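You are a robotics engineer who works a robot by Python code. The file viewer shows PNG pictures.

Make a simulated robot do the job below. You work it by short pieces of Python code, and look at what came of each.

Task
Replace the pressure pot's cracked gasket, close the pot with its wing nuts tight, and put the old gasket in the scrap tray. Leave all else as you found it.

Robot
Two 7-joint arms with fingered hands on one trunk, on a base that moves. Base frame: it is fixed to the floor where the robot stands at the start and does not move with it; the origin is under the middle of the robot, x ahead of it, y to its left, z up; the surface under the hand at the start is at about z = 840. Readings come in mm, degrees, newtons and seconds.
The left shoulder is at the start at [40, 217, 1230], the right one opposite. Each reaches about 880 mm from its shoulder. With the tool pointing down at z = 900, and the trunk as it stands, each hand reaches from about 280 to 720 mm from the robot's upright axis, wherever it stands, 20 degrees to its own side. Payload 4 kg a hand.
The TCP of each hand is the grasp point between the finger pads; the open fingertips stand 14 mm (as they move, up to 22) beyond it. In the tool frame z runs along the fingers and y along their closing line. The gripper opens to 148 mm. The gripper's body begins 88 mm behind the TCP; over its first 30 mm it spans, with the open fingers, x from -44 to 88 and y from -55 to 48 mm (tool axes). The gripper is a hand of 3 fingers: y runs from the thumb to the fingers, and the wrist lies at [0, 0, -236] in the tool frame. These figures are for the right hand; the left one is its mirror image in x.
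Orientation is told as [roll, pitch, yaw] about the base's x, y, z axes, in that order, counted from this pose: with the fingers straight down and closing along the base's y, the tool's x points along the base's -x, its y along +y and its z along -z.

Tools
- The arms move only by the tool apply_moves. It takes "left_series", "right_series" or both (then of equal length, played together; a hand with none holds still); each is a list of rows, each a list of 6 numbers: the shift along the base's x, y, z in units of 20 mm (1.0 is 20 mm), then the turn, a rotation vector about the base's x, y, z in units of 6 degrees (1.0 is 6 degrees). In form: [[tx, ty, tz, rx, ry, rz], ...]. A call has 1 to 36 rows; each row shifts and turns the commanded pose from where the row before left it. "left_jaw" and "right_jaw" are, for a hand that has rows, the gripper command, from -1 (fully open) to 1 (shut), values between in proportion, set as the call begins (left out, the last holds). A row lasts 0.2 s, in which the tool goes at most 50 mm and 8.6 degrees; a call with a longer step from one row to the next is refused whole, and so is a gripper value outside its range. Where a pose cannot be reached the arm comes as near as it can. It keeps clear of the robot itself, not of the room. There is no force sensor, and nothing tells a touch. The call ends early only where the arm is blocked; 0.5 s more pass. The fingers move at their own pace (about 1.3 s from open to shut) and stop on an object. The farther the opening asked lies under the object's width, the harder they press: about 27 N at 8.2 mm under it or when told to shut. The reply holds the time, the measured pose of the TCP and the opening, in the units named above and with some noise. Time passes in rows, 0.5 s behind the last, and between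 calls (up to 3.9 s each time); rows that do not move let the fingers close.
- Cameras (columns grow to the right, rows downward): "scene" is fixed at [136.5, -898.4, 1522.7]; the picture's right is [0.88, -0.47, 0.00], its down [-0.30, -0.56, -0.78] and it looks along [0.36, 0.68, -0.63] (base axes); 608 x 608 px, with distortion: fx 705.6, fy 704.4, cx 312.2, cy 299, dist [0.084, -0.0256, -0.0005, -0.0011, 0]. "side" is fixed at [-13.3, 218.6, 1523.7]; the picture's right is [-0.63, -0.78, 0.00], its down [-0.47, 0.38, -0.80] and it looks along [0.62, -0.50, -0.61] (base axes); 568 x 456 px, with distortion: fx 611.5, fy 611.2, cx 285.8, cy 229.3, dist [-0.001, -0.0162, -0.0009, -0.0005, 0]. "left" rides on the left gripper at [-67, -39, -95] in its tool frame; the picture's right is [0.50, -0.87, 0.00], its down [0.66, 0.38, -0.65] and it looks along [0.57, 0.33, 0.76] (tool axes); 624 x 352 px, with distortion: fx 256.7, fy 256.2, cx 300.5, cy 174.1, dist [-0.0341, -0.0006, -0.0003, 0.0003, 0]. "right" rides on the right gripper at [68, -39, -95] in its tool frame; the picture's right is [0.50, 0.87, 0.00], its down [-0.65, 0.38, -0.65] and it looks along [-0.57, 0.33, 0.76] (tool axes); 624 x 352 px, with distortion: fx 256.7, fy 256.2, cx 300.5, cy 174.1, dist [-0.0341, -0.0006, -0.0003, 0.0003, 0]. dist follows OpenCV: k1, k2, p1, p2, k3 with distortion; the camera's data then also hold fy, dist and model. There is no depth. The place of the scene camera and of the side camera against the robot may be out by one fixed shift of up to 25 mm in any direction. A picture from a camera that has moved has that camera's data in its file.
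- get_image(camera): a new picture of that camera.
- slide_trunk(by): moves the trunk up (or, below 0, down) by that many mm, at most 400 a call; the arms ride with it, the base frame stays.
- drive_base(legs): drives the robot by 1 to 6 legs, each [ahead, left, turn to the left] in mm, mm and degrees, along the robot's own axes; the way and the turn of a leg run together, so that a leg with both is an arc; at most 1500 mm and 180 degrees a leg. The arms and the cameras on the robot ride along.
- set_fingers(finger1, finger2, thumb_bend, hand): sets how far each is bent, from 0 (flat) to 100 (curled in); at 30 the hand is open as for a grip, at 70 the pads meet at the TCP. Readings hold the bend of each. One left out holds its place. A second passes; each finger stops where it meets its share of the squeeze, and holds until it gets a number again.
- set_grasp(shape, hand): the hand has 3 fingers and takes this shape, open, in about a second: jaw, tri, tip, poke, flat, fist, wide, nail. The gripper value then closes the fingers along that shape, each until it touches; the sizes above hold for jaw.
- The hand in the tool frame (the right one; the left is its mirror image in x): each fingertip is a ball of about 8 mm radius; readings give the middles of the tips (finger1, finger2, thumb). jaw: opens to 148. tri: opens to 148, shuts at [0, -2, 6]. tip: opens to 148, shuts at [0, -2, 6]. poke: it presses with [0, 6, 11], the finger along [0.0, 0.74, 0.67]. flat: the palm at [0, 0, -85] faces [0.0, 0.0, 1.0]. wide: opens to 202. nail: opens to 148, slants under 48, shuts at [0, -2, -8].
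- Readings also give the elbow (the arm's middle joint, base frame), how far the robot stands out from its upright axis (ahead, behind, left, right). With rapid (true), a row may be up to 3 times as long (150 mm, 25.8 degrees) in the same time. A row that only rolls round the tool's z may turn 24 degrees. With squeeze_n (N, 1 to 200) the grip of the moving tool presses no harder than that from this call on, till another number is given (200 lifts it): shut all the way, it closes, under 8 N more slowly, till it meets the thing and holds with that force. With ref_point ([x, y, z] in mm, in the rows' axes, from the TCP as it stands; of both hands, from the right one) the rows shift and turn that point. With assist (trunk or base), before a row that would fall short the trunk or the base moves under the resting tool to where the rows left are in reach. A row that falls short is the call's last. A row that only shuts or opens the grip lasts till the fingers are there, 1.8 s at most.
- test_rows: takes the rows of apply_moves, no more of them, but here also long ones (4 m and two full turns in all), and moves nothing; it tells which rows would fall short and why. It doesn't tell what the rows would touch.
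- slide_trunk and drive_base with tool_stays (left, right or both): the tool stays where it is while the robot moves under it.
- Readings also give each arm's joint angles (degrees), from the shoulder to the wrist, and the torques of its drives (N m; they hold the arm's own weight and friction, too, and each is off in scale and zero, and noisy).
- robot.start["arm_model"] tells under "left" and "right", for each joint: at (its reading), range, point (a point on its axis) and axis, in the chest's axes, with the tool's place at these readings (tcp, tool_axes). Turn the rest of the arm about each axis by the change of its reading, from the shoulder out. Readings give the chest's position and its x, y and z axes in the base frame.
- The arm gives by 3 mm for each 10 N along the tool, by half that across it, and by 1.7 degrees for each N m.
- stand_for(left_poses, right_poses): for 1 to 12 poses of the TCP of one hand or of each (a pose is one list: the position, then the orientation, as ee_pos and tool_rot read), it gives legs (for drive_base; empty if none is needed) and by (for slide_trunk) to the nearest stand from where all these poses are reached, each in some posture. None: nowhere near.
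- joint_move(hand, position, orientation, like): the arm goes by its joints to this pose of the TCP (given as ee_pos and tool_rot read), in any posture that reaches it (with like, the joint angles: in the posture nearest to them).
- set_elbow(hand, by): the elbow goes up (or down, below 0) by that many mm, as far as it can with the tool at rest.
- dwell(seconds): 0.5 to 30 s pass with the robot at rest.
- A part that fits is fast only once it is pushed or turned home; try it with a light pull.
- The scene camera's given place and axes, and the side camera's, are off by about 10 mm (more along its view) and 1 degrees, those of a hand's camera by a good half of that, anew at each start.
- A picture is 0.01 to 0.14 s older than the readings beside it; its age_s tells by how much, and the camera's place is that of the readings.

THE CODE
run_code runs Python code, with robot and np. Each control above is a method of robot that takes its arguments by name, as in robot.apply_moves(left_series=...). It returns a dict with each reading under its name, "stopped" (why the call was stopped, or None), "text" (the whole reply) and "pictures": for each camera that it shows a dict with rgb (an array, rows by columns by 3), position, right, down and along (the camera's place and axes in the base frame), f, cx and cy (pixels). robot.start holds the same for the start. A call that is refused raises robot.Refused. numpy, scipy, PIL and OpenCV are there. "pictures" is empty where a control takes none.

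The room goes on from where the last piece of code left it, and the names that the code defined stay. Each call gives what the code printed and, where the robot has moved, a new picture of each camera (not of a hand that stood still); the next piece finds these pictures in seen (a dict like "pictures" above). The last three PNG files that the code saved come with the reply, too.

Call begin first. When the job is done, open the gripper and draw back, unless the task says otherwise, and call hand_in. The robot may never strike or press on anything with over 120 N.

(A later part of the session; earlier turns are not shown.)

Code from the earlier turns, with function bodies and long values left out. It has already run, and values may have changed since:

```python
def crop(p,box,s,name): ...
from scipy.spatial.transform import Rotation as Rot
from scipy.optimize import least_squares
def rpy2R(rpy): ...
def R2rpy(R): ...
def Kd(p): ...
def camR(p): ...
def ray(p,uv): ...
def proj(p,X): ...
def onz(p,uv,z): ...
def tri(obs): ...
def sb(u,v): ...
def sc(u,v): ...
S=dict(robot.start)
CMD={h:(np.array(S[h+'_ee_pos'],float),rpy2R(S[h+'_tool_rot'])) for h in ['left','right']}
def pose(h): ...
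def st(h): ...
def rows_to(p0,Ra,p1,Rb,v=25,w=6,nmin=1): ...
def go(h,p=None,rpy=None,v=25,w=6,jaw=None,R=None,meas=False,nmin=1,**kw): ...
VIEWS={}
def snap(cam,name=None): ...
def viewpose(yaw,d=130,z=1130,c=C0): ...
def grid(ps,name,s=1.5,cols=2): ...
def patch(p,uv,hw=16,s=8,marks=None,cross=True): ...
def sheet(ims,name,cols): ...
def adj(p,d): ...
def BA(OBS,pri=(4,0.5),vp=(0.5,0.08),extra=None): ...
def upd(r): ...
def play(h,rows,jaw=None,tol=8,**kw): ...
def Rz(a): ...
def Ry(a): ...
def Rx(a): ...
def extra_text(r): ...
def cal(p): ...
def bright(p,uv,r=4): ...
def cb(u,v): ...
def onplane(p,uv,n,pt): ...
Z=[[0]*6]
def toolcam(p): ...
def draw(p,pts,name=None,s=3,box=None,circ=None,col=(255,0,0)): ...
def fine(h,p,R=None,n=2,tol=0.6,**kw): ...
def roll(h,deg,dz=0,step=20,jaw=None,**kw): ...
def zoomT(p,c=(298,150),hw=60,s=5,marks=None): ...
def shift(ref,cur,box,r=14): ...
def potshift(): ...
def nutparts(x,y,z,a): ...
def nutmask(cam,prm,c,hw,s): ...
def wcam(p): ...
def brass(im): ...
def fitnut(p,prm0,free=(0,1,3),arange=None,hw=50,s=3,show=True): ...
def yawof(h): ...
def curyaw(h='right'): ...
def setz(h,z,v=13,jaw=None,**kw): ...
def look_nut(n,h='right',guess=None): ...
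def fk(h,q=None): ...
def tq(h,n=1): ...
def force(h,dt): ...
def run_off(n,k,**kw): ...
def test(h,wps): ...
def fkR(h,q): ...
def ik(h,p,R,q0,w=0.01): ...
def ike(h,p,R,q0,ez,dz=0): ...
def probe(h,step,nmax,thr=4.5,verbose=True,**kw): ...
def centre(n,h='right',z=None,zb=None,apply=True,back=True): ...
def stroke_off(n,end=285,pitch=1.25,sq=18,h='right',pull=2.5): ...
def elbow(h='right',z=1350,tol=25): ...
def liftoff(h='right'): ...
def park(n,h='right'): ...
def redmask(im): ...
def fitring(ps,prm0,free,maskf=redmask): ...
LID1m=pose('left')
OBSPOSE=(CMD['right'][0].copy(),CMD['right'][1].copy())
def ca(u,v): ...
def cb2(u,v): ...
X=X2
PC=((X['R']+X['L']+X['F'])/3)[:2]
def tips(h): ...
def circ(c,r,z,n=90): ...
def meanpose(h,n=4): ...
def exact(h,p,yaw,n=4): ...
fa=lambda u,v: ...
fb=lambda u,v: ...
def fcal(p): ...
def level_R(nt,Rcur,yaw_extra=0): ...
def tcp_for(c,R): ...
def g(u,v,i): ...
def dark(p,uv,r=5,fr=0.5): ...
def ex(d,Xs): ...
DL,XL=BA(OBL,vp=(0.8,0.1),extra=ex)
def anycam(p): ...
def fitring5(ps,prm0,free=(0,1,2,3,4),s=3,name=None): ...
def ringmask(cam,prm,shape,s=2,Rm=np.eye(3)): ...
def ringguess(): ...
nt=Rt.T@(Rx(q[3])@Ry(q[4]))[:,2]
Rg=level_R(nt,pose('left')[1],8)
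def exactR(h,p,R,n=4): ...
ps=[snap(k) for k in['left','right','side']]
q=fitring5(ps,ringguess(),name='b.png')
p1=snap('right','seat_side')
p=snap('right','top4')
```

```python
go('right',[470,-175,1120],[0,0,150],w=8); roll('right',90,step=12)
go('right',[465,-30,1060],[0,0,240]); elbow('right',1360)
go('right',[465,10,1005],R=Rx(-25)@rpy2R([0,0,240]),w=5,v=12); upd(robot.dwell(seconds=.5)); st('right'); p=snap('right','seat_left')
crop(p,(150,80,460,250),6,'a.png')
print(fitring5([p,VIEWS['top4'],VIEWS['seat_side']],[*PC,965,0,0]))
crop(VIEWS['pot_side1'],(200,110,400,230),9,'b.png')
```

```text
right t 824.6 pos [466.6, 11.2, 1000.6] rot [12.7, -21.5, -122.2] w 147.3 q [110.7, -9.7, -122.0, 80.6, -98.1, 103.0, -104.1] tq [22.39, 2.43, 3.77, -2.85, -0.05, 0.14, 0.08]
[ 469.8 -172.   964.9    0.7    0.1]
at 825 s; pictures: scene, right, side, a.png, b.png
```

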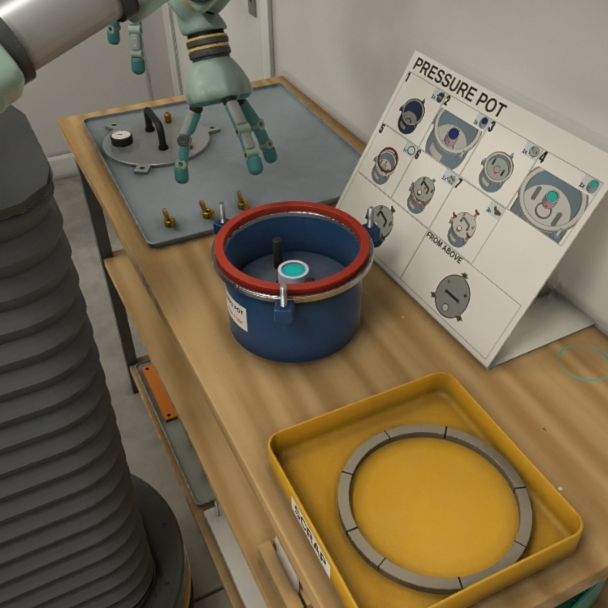

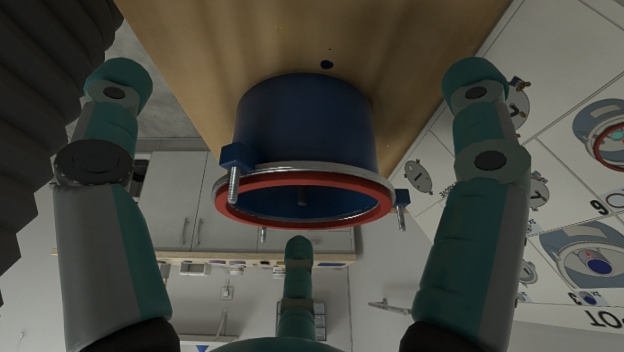

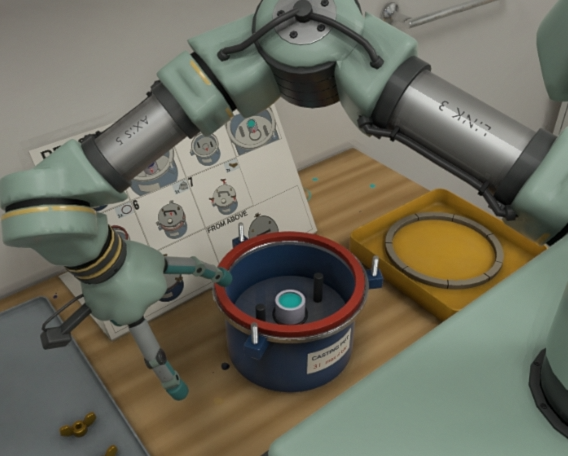

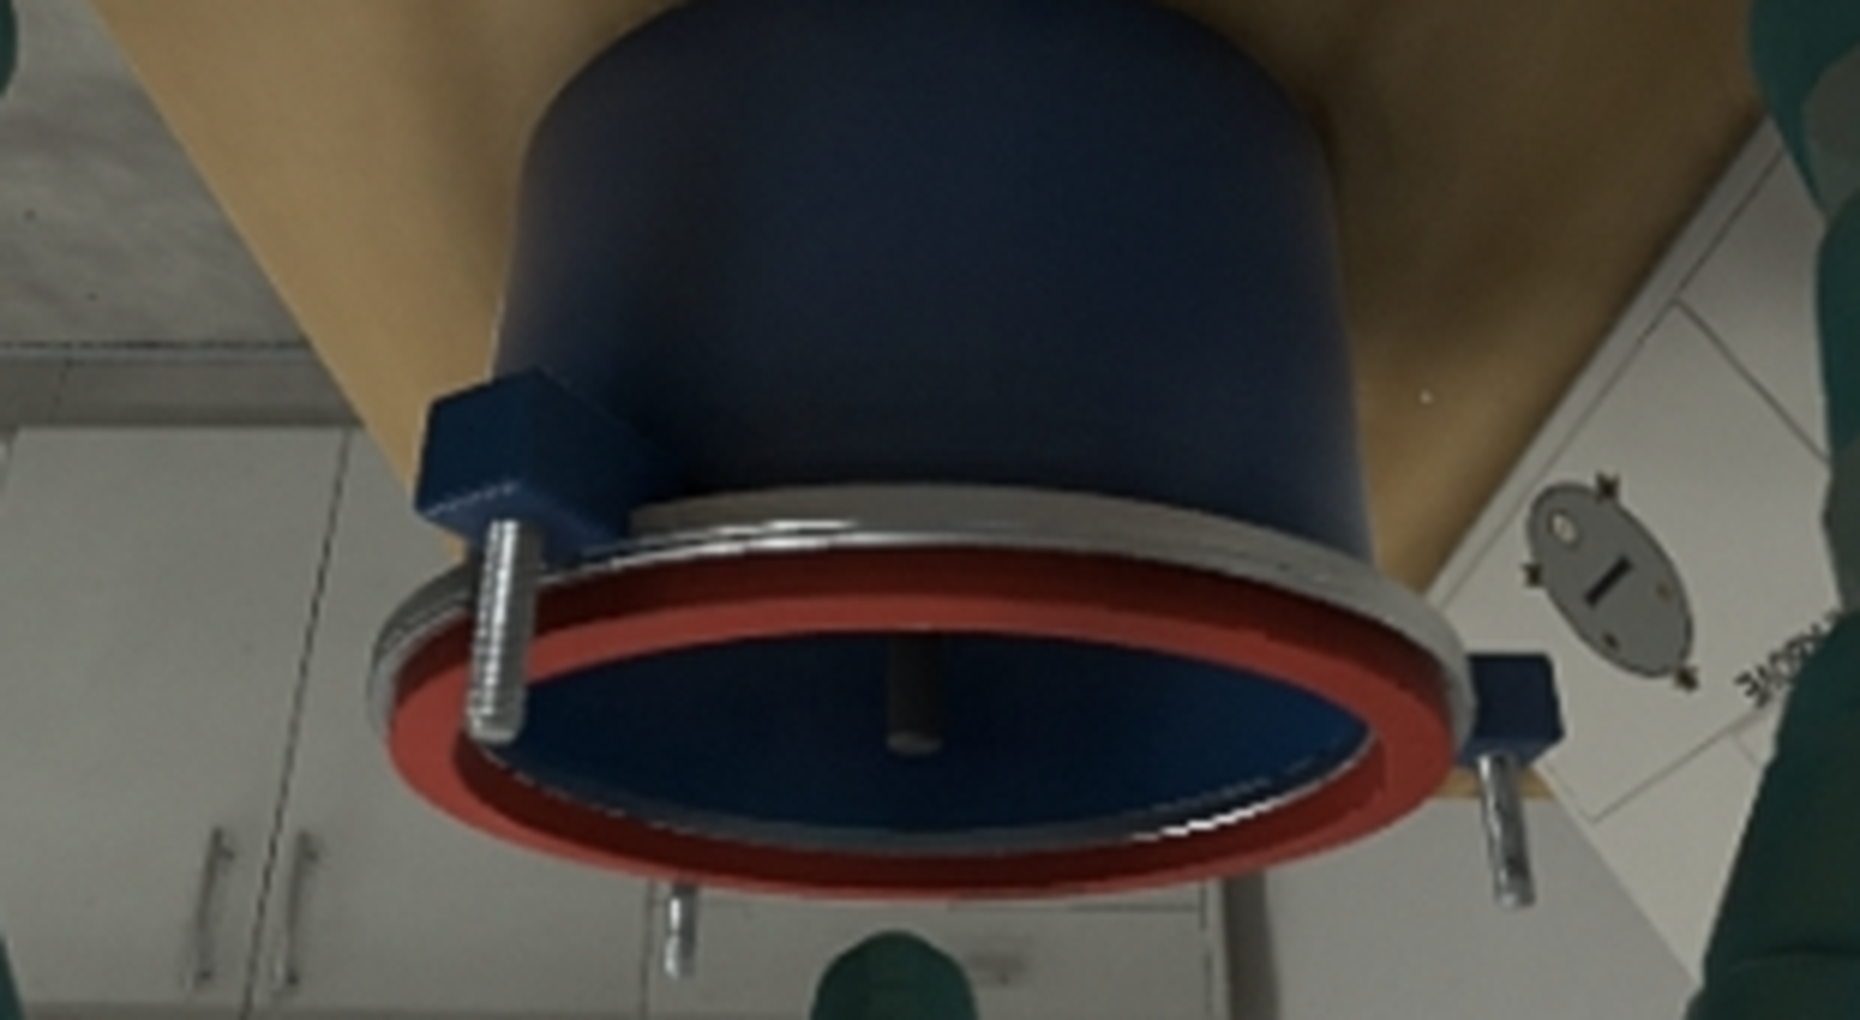

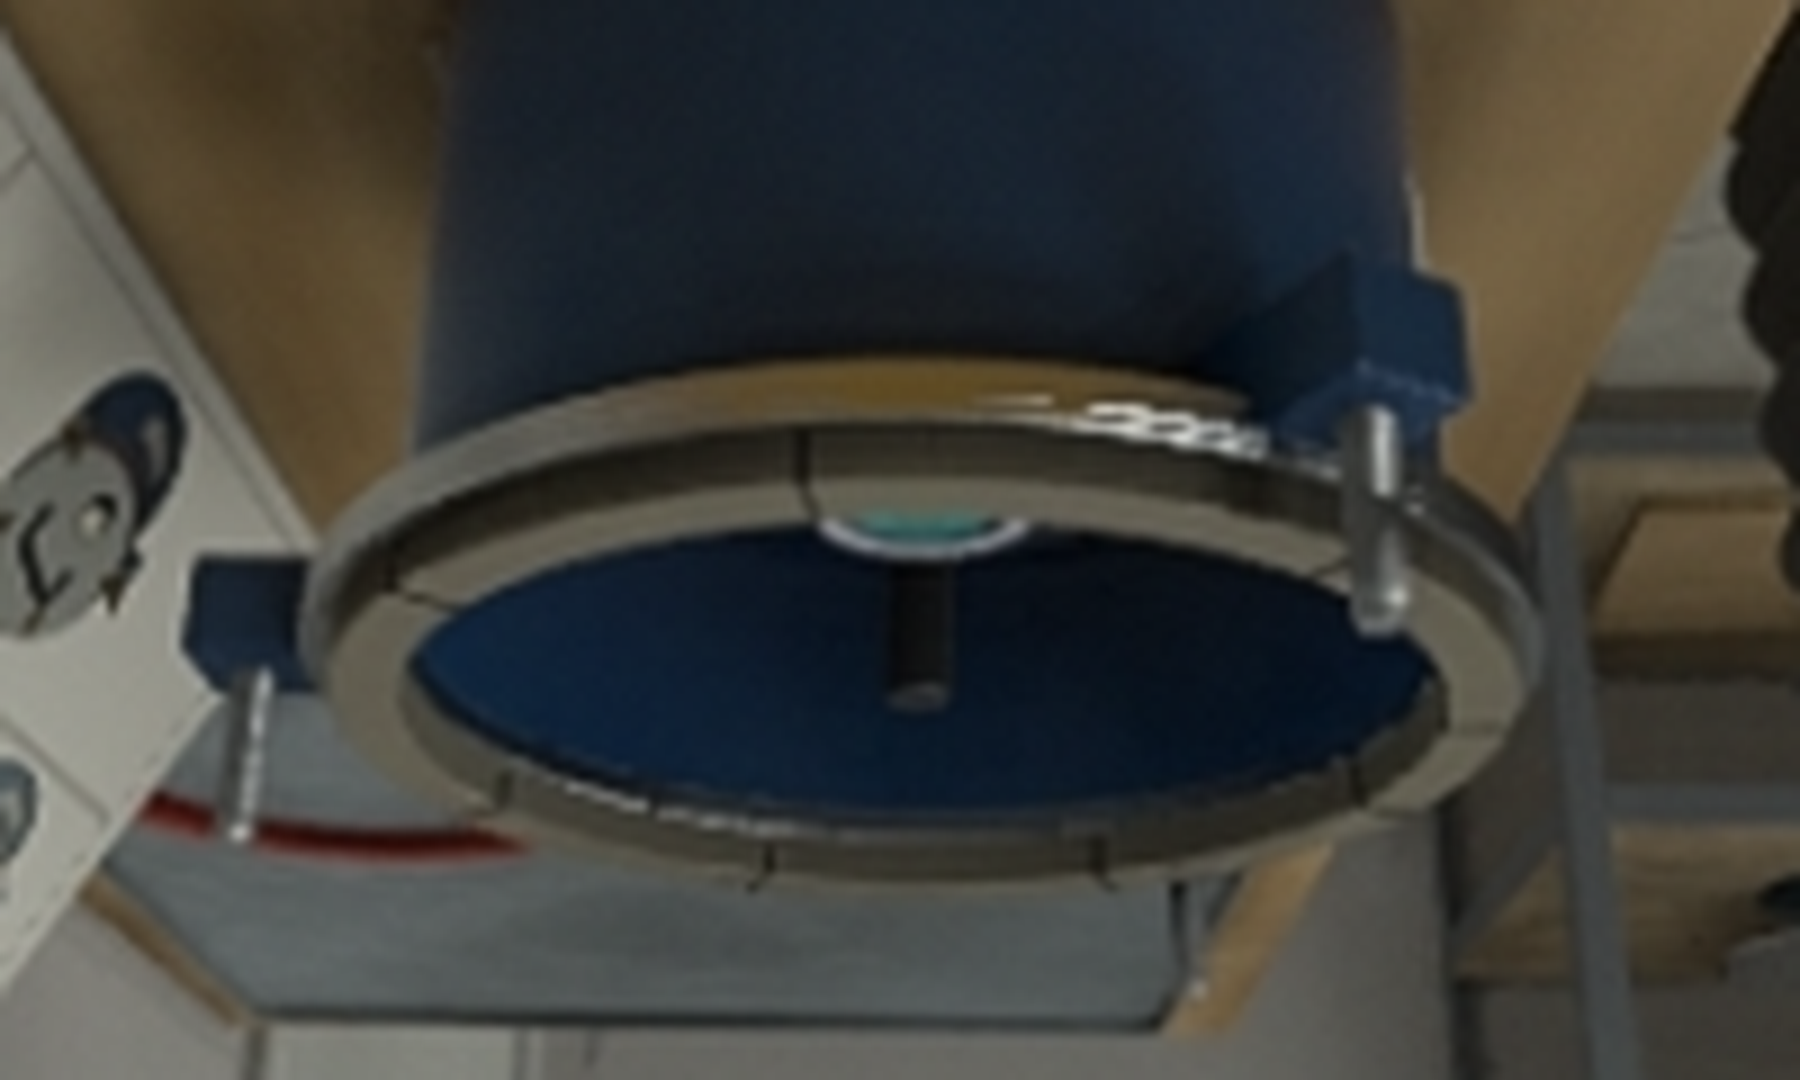

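```python
def hz(p,uv,y): return onplane(wcam(p),uv,[0,1,0],[0,y,0])[2]
f=lambda u,v:(150+(u+.5)/6-.5,80+(v+.5)/6-.5); p=VIEWS['seat_left']
print('new +y',hz(p,f(915,596),-171.8+102)-hz(p,f(915,484),PC[1]+106), 'lip top',hz(p,f(915,548),PC[1]+104)-hz(p,f(915,484),PC[1]+106))
f=lambda u,v:(205+(u+.5)/7-.5,110+(v+.5)/7-.5); p=VIEWS['seat_side']
print('new -y',hz(p,f(715,368),-171.8-102)-hz(p,f(715,267),PC[1]-106), 'lip top',hz(p,f(715,319),PC[1]-104)-hz(p,f(715,267),PC[1]-106))
f=lambda u,v:(200+(u+.5)/9-.5,110+(v+.5)/9-.5); p=VIEWS['pot_side1']
print('old -y',hz(p,f(915,477),PC[1]-102)-hz(p,f(915,356),PC[1]-106), 'lip top',hz(p,f(915,420),PC[1]-104)-hz(p,f(915,356),PC[1]-106))
go('right',[465,-30,1080],[0,0,240],w=5,v=15); go('right',[465,-200,1120],[0,0,240]); roll('right',-180,step=16)
go('right',OBSPOSE[0]+[0,60,50],[0,0,60]); go('right',OBSPOSE[0],R=OBSPOSE[1],w=8); st('right')
```

```text
new +y 16.03790365671523 lip top 9.021902522291953
new -y 16.729387676793067 lip top 9.161929650343495
old -y 16.526233289326456 lip top 8.847766450663698
right t 835.3 pos [470.0, -441.3, 1056.0] rot [13.1, -21.7, 58.0] w 147.3 q [114.4, 69.4, -116.9, 79.4, -87.9, 101.9, 3.9] tq [16.05, -4.33, 5.34, -0.9, 0.38, 0.03, 0.06]
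at 835 s; pictures: scene, right, side
```

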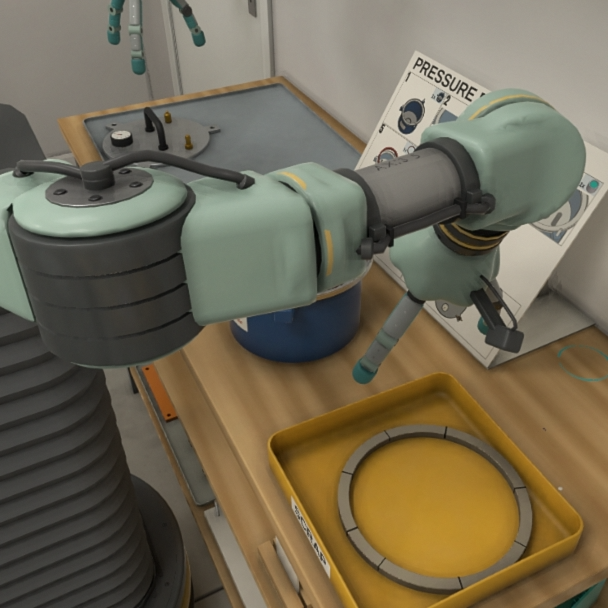

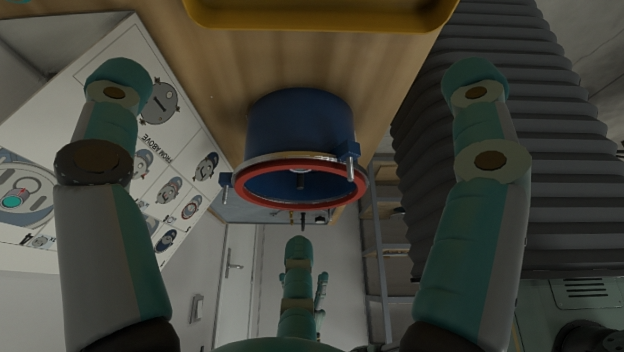

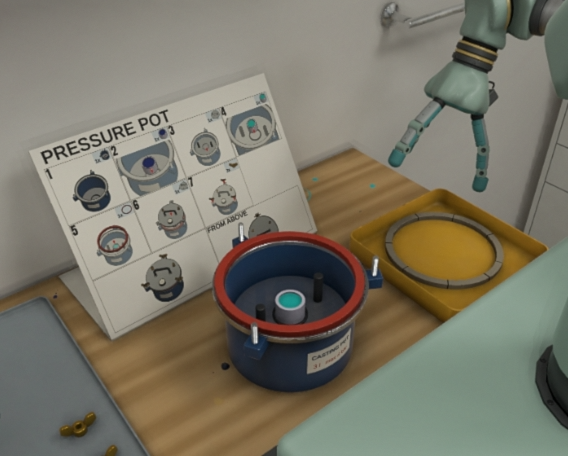

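```python
LC=((XL['HL']+XL['HF']+XL['HR'])/3)[:2]; tg=LC+[-2,0]
play('left',Z,jaw=0.2); go('left',[*tg,1050],[0,0,89.8]); go('left',[*tg,935],[0,0,89.8],v=15); print(exact('left',[*tg,935],89.8)); m=meanpose('left',3); print(m,S['left_elbow'])
pa=snap('left')
play('left',[[0,0,(898-m[2])/6/20,0,0,0]]*6); t0=tq('left',2); st('left'); pb=snap('left')
play('left',Z,jaw=1,squeeze_n=45); play('left',Z*3); print(S['left_fingertips'],force('left',tq('left',2)-t0))
for i in range(3):
    play('left',[[0,0,2/20,0,0,0]]*3); print(S['left_ee_pos'],force('left',tq('left')-t0))
upd(robot.dwell(seconds=1)); pc=snap('left'); TL0=t0
grid([pb,pc,VIEWS['lidheld0'],VIEWS['lid1_left']],'a.png')
```

```text
(array([ 0.2, -0. ,  2.7]), array([-0.1,  0.1,  0. ]))
[459.  442.8 934.2  -0.1  -0.1  89.8] [211.4, 543.6, 1255.7]
left t 848.2 pos [459.3, 443.5, 898.0] rot [-0.1, -0.1, 89.8] w 58.1 q [101.2, 65.5, -122.8, 95.7, -110.1, 79.0, 5.9] tq [11.49, -2.56, 7.1, -1.12, -0.14, -0.09, -0.06]
[[-5.0, 3.6, 5.3], [6.2, 4.0, 4.6], [0.3, -10.8, 4.9]] [ 0.3 -0.1 -8.4  0. ]
[460.2, 444.8, 904.0] [-0.4  0.2 -8.2  0. ]
[460.0, 444.9, 908.7] [ 0.6  0.1 -9.8  0.1]
[458.9, 444.9, 916.1] [  0.5  -0.2 -11.2   0. ]
at 856 s; pictures: scene, left, side, a.png
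```

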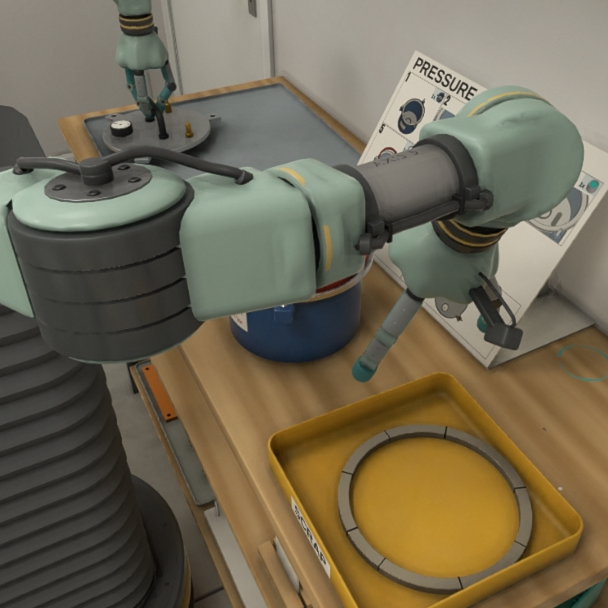

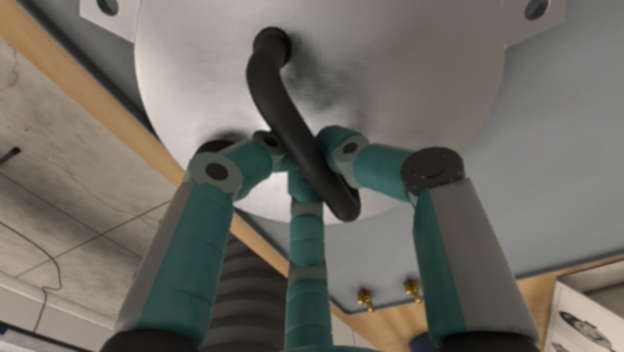

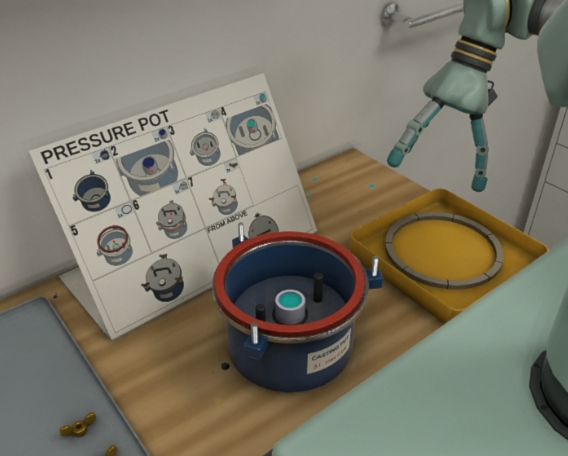

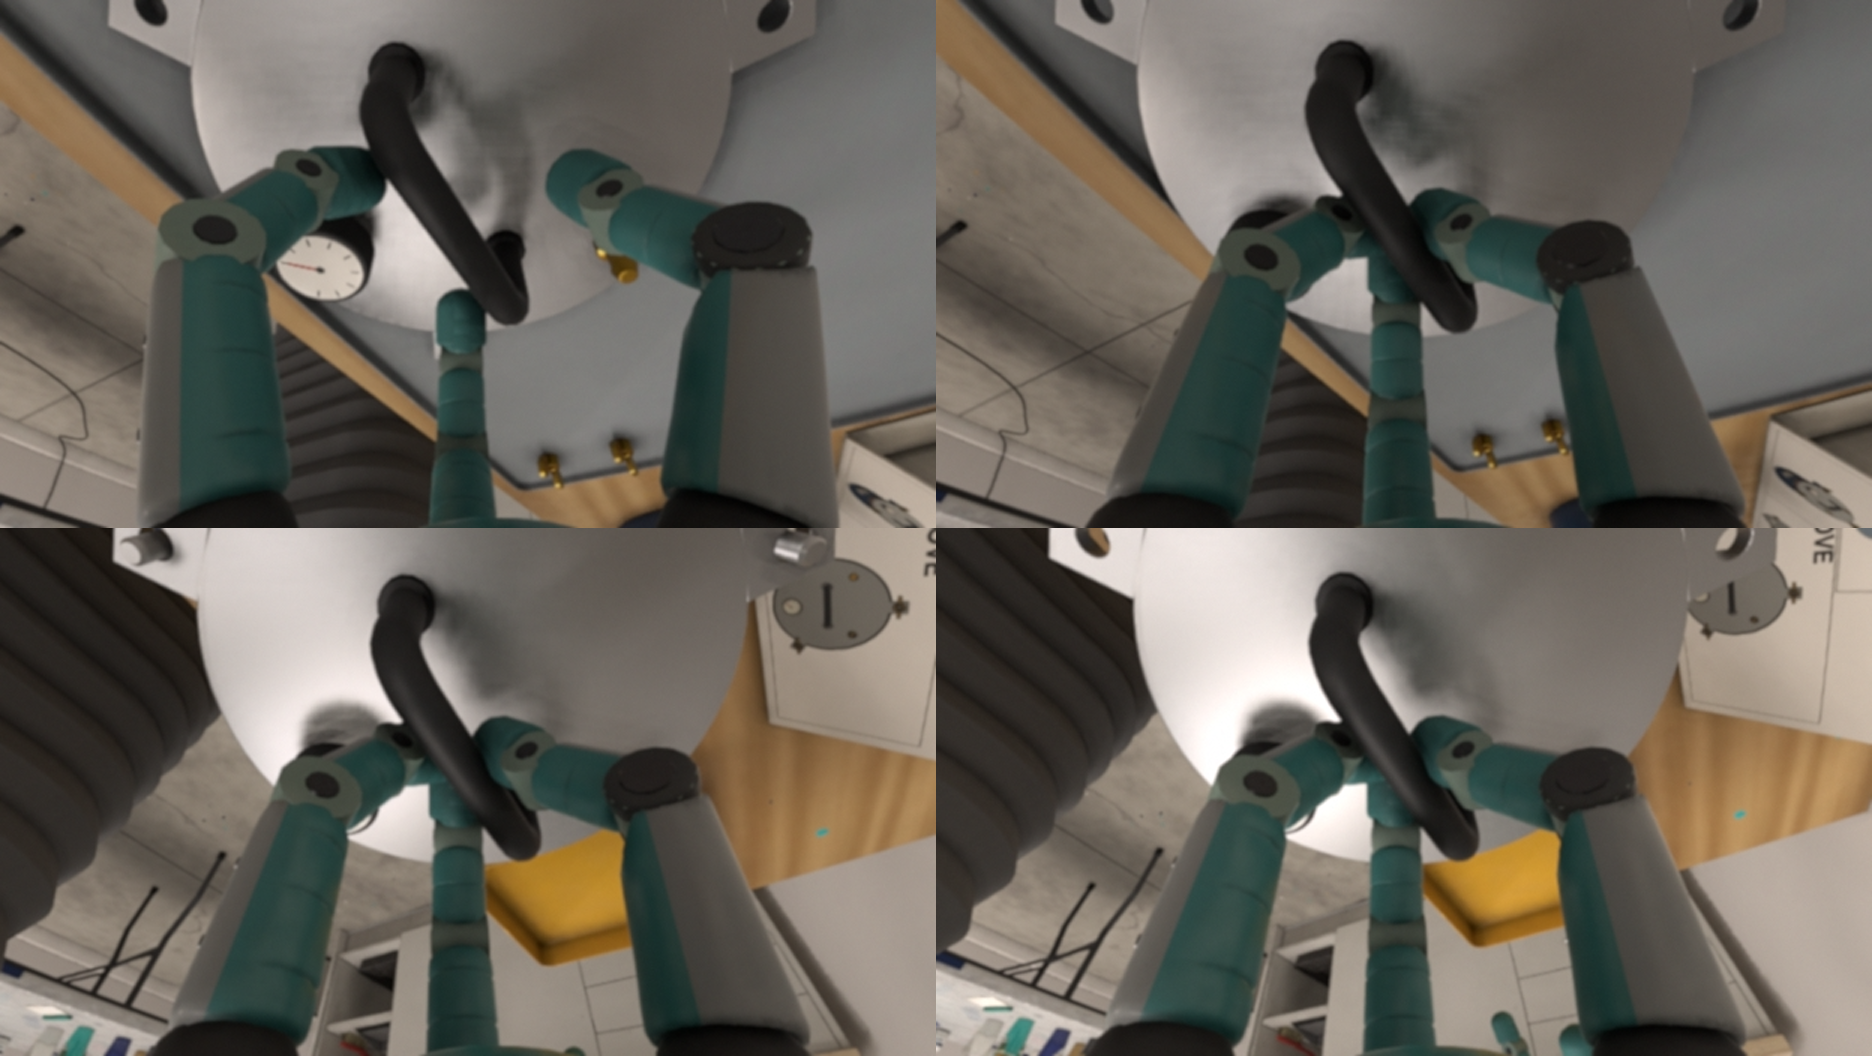

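```python
print(LID1m[0],R2rpy(LID1m[1]))
go('left',[CMD['left'][0][0],CMD['left'][0][1],1100],v=15)
go('left',[468,-173.5,1100],[0.1,0.1,88.6],v=15); st('left'); print(S['left_elbow'])
go('left',[468,-173.5,1062],v=8); print(exactR('left',[467.9,-173.6,1062],rpy2R([0.1,0.1,88.6]))); print(meanpose('left',3))
a=snap('right','lid2_right'); b=snap('side','lid2_side'); c=snap('left','lid2_left')
crop(a,(205,130,395,245),9,'a.png'); crop(b,(200,185,400,365),7,'b.png'); crop(VIEWS['lid1_right'],(205,130,395,245),9,'c.png')
```

```text
[ 468.5 -173.6 1053.6] [ 0.1  0.1 88.6]
left t 870.1 pos [466.6, -173.2, 1096.4] rot [0.1, -0.3, 88.3] w 5.3 q [111.0, -15.3, -100.8, 63.0, -96.8, 103.0, 41.4] tq [18.89, 4.84, 8.43, -3.91, -0.21, -0.19, -0.03]
[363.7, 89.7, 1347.9]
(array([0.9, 1.2, 3. ]), array([-0.4,  0. ,  0.3]))
[ 467.8 -172.9 1062.6    0.     0.2   88.8]
at 877 s; pictures: scene, left, side, a.png, b.png, c.png
```

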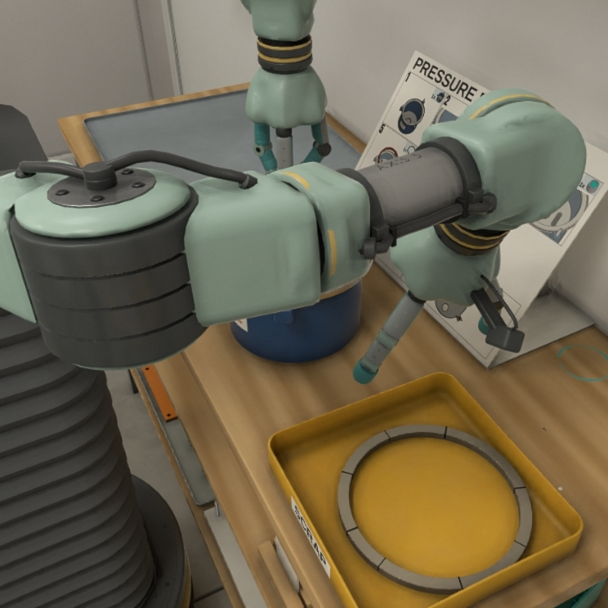

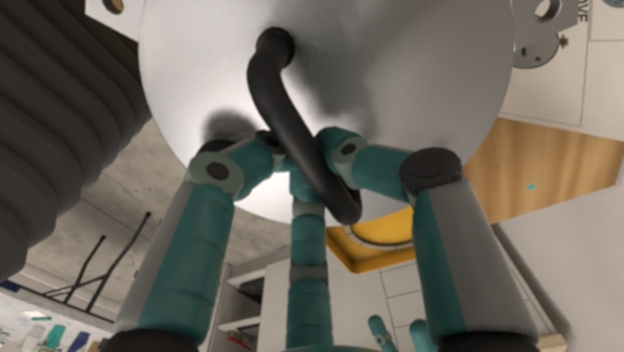

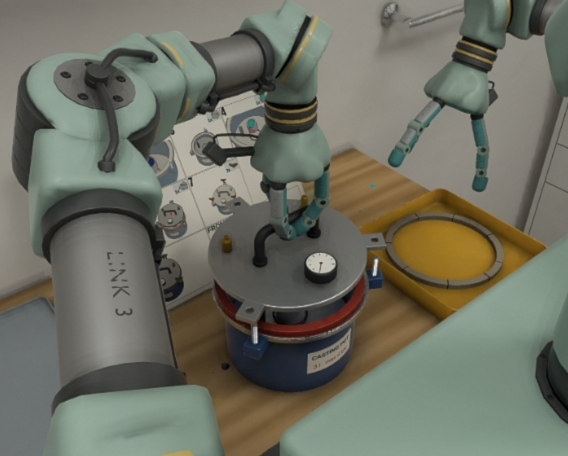

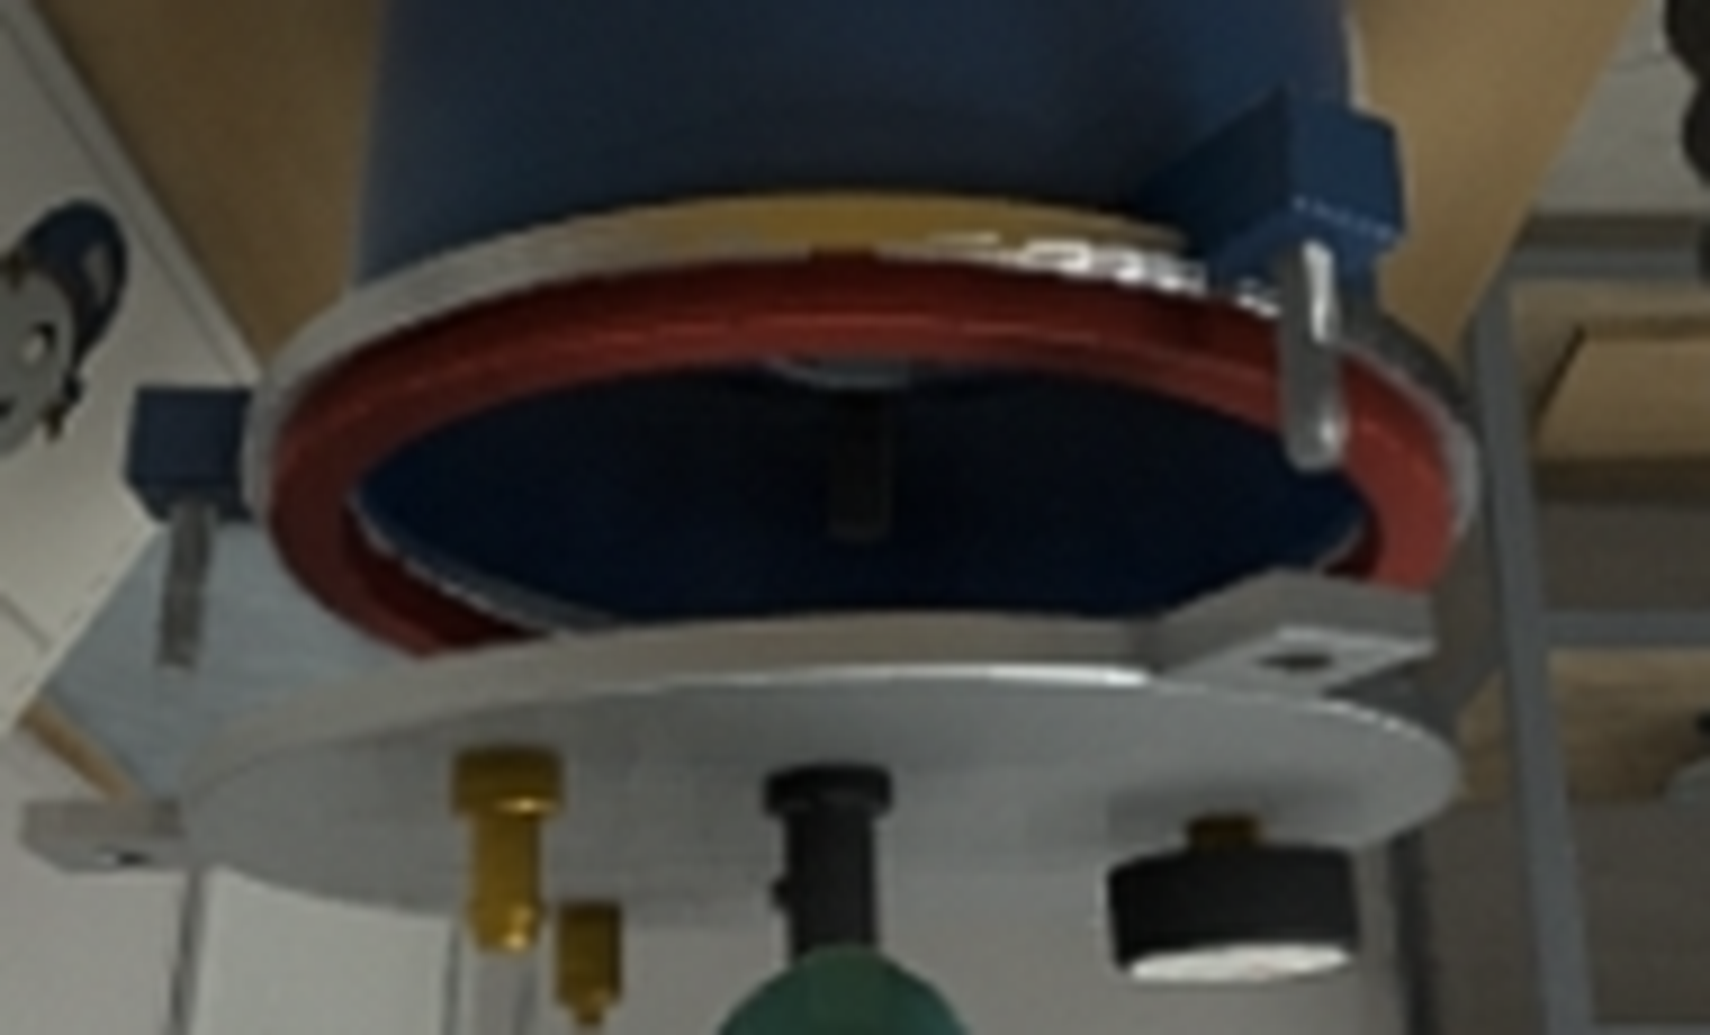

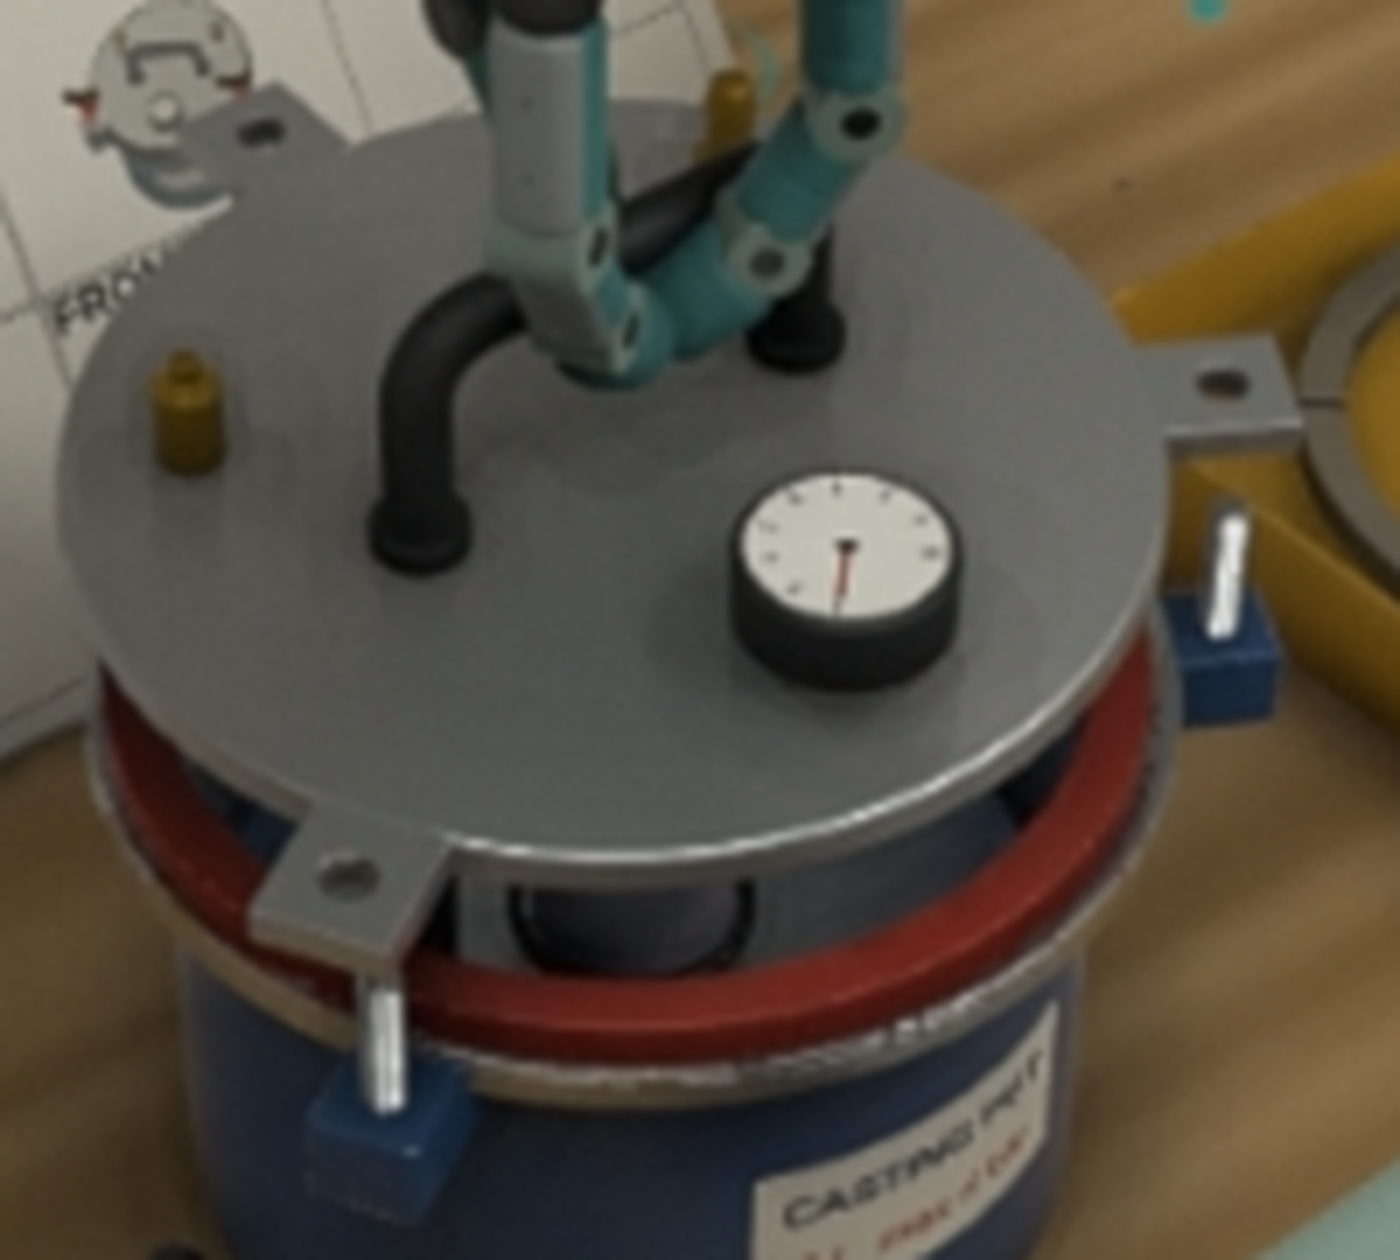

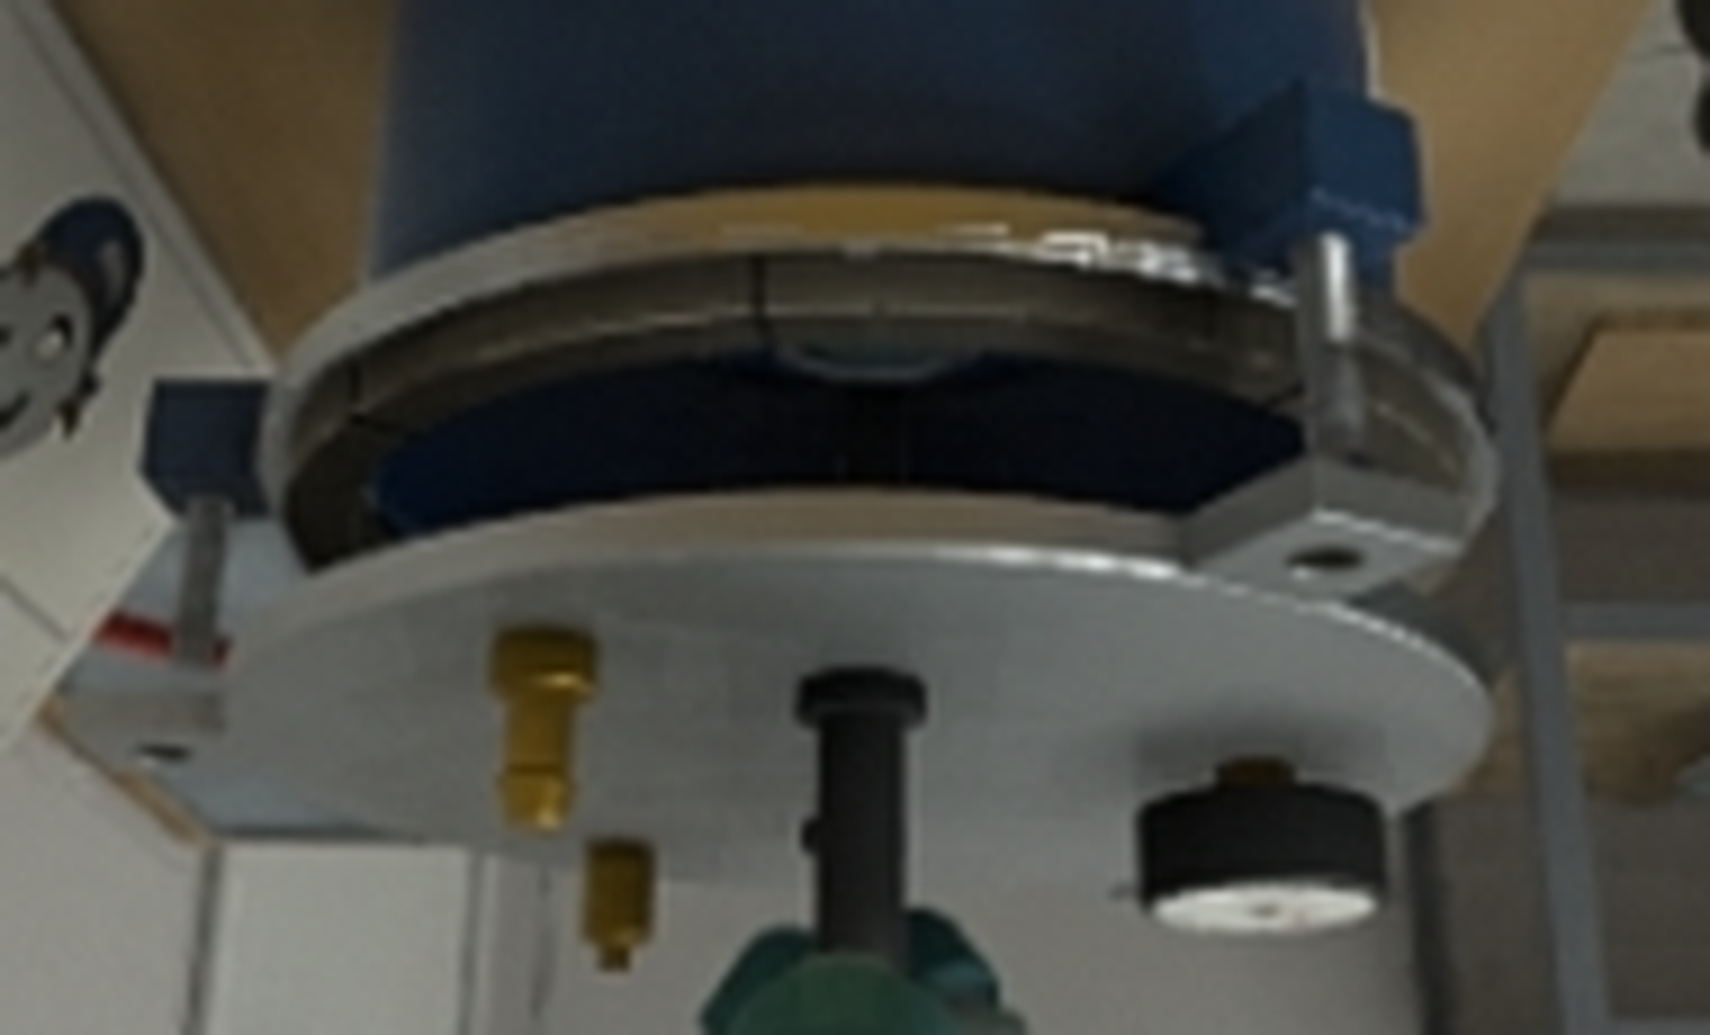

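```python
PYAW=np.degrees(np.arctan2(*(X['F']-(X['L']+X['R'])/2)[[1,0]])); print('pot yaw',PYAW)
LM={'HF':np.array([117.8,0,0]),'HL':np.array([-58.9,102.0,0]),'HR':np.array([-58.9,-102.0,0]),'G':np.array([-67.1,0,23.9])}
def lidR(q): return Rz(q[5])@Ry(q[4])@Rx(q[3])
def lidpts(q,ns): return np.array([LM[n] for n in ns])@lidR(q).T+q[:3]
def fitlid(obs,q0):
    def f(q): return np.concatenate([((proj(c,lidpts(q,list(o)))-np.array(list(o.values())))/sg).ravel() for c,o,sg in obs])
    s=least_squares(f,q0); print('res',f(s.x)); return s.x
def lock(cam,marks):
    Xs=np.array([X[n] for n in marks]); us=np.array(list(marks.values()))
    o=least_squares(lambda d:np.r_[(proj(adj(cam,d),Xs)-us).ravel()/.3,d[:3]/1.,d[3:]/.15],np.zeros(6)); return adj(cam,o.x)
fr=lambda u,v:(205+(u+.5)/9-.5,130+(v+.5)/9-.5); fs=lambda u,v:(200+(u+.5)/7-.5,185+(v+.5)/7-.5)
print(proj(wcam(a),[X['R'],X['F']]),fr(1313,455),fr(175,662))
CR=lock(wcam(a),{'R':fr(1313,455),'F':fr(175,662)})
oR={'HR':fr(1298,660),'HF':fr(124,857)}; oS={'HR':fs(1222,383),'HF':fs(262,132),'HL':fs(348,878),'G':fs(847,547)}
q=fitlid([(CR,oR,.4),(fcal(b),oS,.4)],np.r_[PC,1018,0,0,PYAW]); np.set_printoptions(precision=2); print(q, q[:2]-PC)
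print(lidpts(q,['HF','HL','HR'])-[X['F'],X['L'],X['R']])
print(proj(wcam(c),lidpts(q,['HL','HF'])))
sheet([patch(c,(113,10),20,10),patch(c,(546,10),20,10)],'a.png',2)
```

```text
pot yaw -1.165846215935358
[[350.8 181.7]
 [224.  204.8]] (350.44444444444446, 180.11111111111111) (224.0, 203.11111111111111)
res [-0.9  1.1 -0.6  0.6 -0.6  1.3  1.2  0.7  1.2 -0.4 -0.5  0.4]
[ 474.21 -172.36 1022.04   -2.78   -3.2    -1.35] [5.   0.78]
[[ 4.77  0.4  34.04]
 [ 5.92  0.82 19.7 ]
 [ 4.3   1.13 28.61]]
[[109.8   -4.24]
 [551.79   8.34]]
at 877 s; pictures: a.png
```

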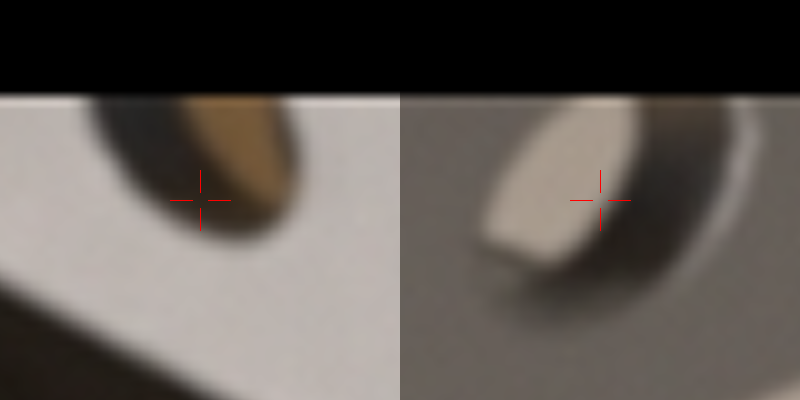

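```python
def lidmove(q,ztarget,n=6,gain=1.):
    Rd=Rz(PYAW)@lidR(q).T; rv=Rot.from_matrix(Rd).as_rotvec(degrees=True)*gain; Rd=Rot.from_rotvec(rv,degrees=True).as_matrix()
    pt=pose('left')[0]; new=np.r_[PC,ztarget]+Rd@(pt-q[:3]); d=new-pt
    play('left',[list(d/n/20)+list(rv/n/6)]*n); upd(robot.dwell(seconds=.5)); return np.r_[PC,ztarget,0,0,PYAW]
def lidmeasure(qg,name='a.png'):
    a=snap('right');b=snap('side'); CS=fcal(b); obs=[];ims=[]
    for p,cam,ns in[(a,CR,['HR','HF']),(b,CS,['HR','HF','HL','G'])]:
        uv=proj(cam,lidpts(qg,ns)); o={}
        for n,w in zip(ns,uv):
            o[n]=dark(p,w,r=3 if n=='G' else (4 if p is a else 5),fr=0.45) ; ims.append(patch(p,o[n],14,11,marks=[w]))
        obs.append((cam,o,.4))
    q=fitlid(obs,qg); print('lid',q,'xy err',q[:2]-PC,'yaw err %.2f'%(q[5]-PYAW)); print((lidpts(q,['HF','HL','HR'])-[X['F'],X['L'],X['R']]).ravel()); sheet(ims,name,6); return q
qg=lidmove(q,1012); q=lidmeasure(qg); st('left')
```

```text
res [-0.59  0.46 -0.21  0.68 -0.75  0.82  1.45  0.58  0.91  0.15 -0.71 -0.39]
lid [ 469.55 -173.14 1012.42   -0.82   -0.7    -1.51] xy err [0.33 0.01] yaw err -0.34
[ 0.26 -0.69 19.27  1.19  0.32 16.13 -0.47  0.41 18.09]
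left t 878.7 pos [464.4, -175.6, 1054.4] rot [3.3, -2.2, 88.6] w 5.3 q [106.5, -17.7, -103.8, 59.4, -96.7, 103.0, 39.9] tq [19.12, 3.63, 7.74, -3.77, -0.02, 0.09, -0.03]
at 879 s; pictures: scene, left, side, a.png
```

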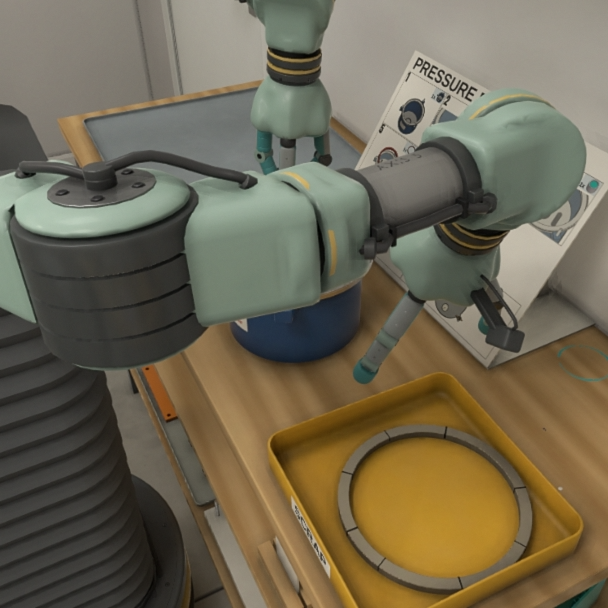

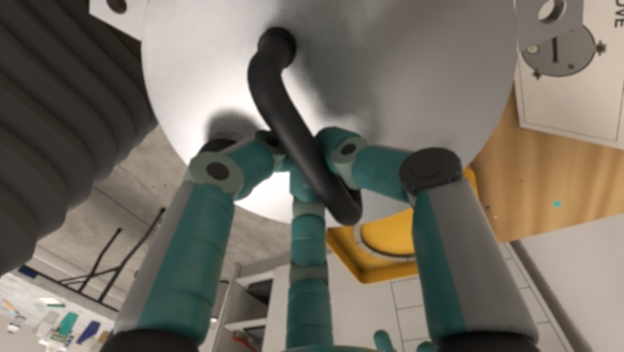

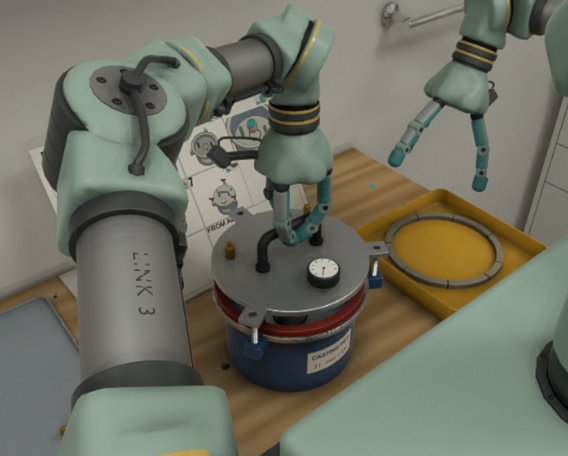

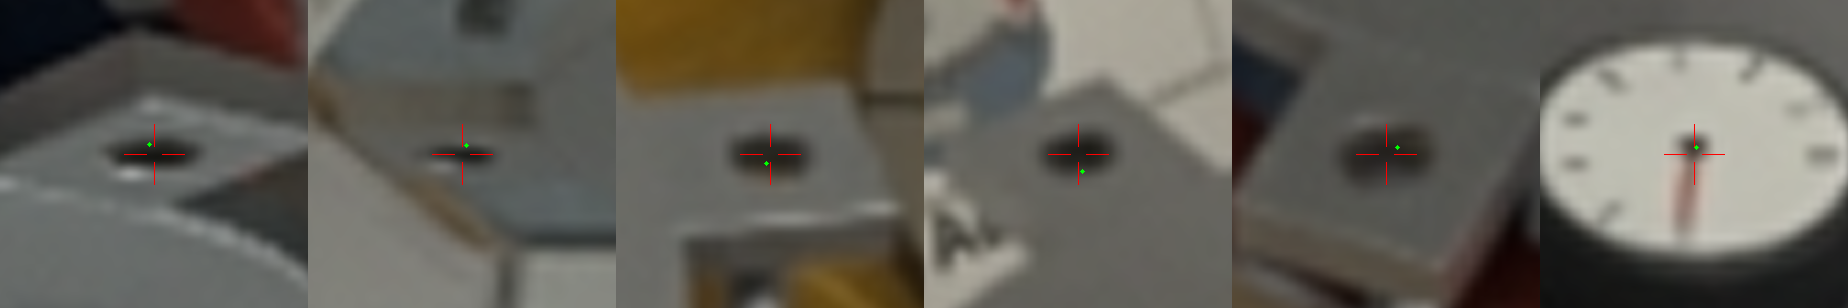

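```python
qg=lidmove(q,1006.5,n=4); t0=tq('left',2); ims=[]; 
for i in range(6):
    play('left',[[0,0,-1/20,0,0,0]]*2); F=force('left',tq('left')-t0); print(S['left_ee_pos'],F)
    if i in(0,2,5) or F[2]>4:
        ims+=[patch(snap('right'),(298,188),90,3.4,cross=False),patch(snap('side'),(298,280),90,3.4,cross=False)]
    if F[2]>4: break
sheet(ims[0::2]+ims[1::2],'a.png',len(ims)//2)
```

```text
[465.5, -176.3, 1044.2] [-0.18  1.07 -0.19 -0.02]
[464.9, -175.8, 1042.8] [-0.37  0.4   0.6  -0.01]
[465.2, -175.2, 1041.2] [-0.1   0.32 -0.03  0.01]
[464.7, -176.3, 1037.7] [0.15 1.24 1.37 0.01]
[464.6, -175.9, 1036.7] [0.04 1.19 0.21 0.08]
[464.1, -175.5, 1034.5] [-0.3   0.8   1.07 -0.03]
at 885 s; pictures: scene, left, side, a.png
```

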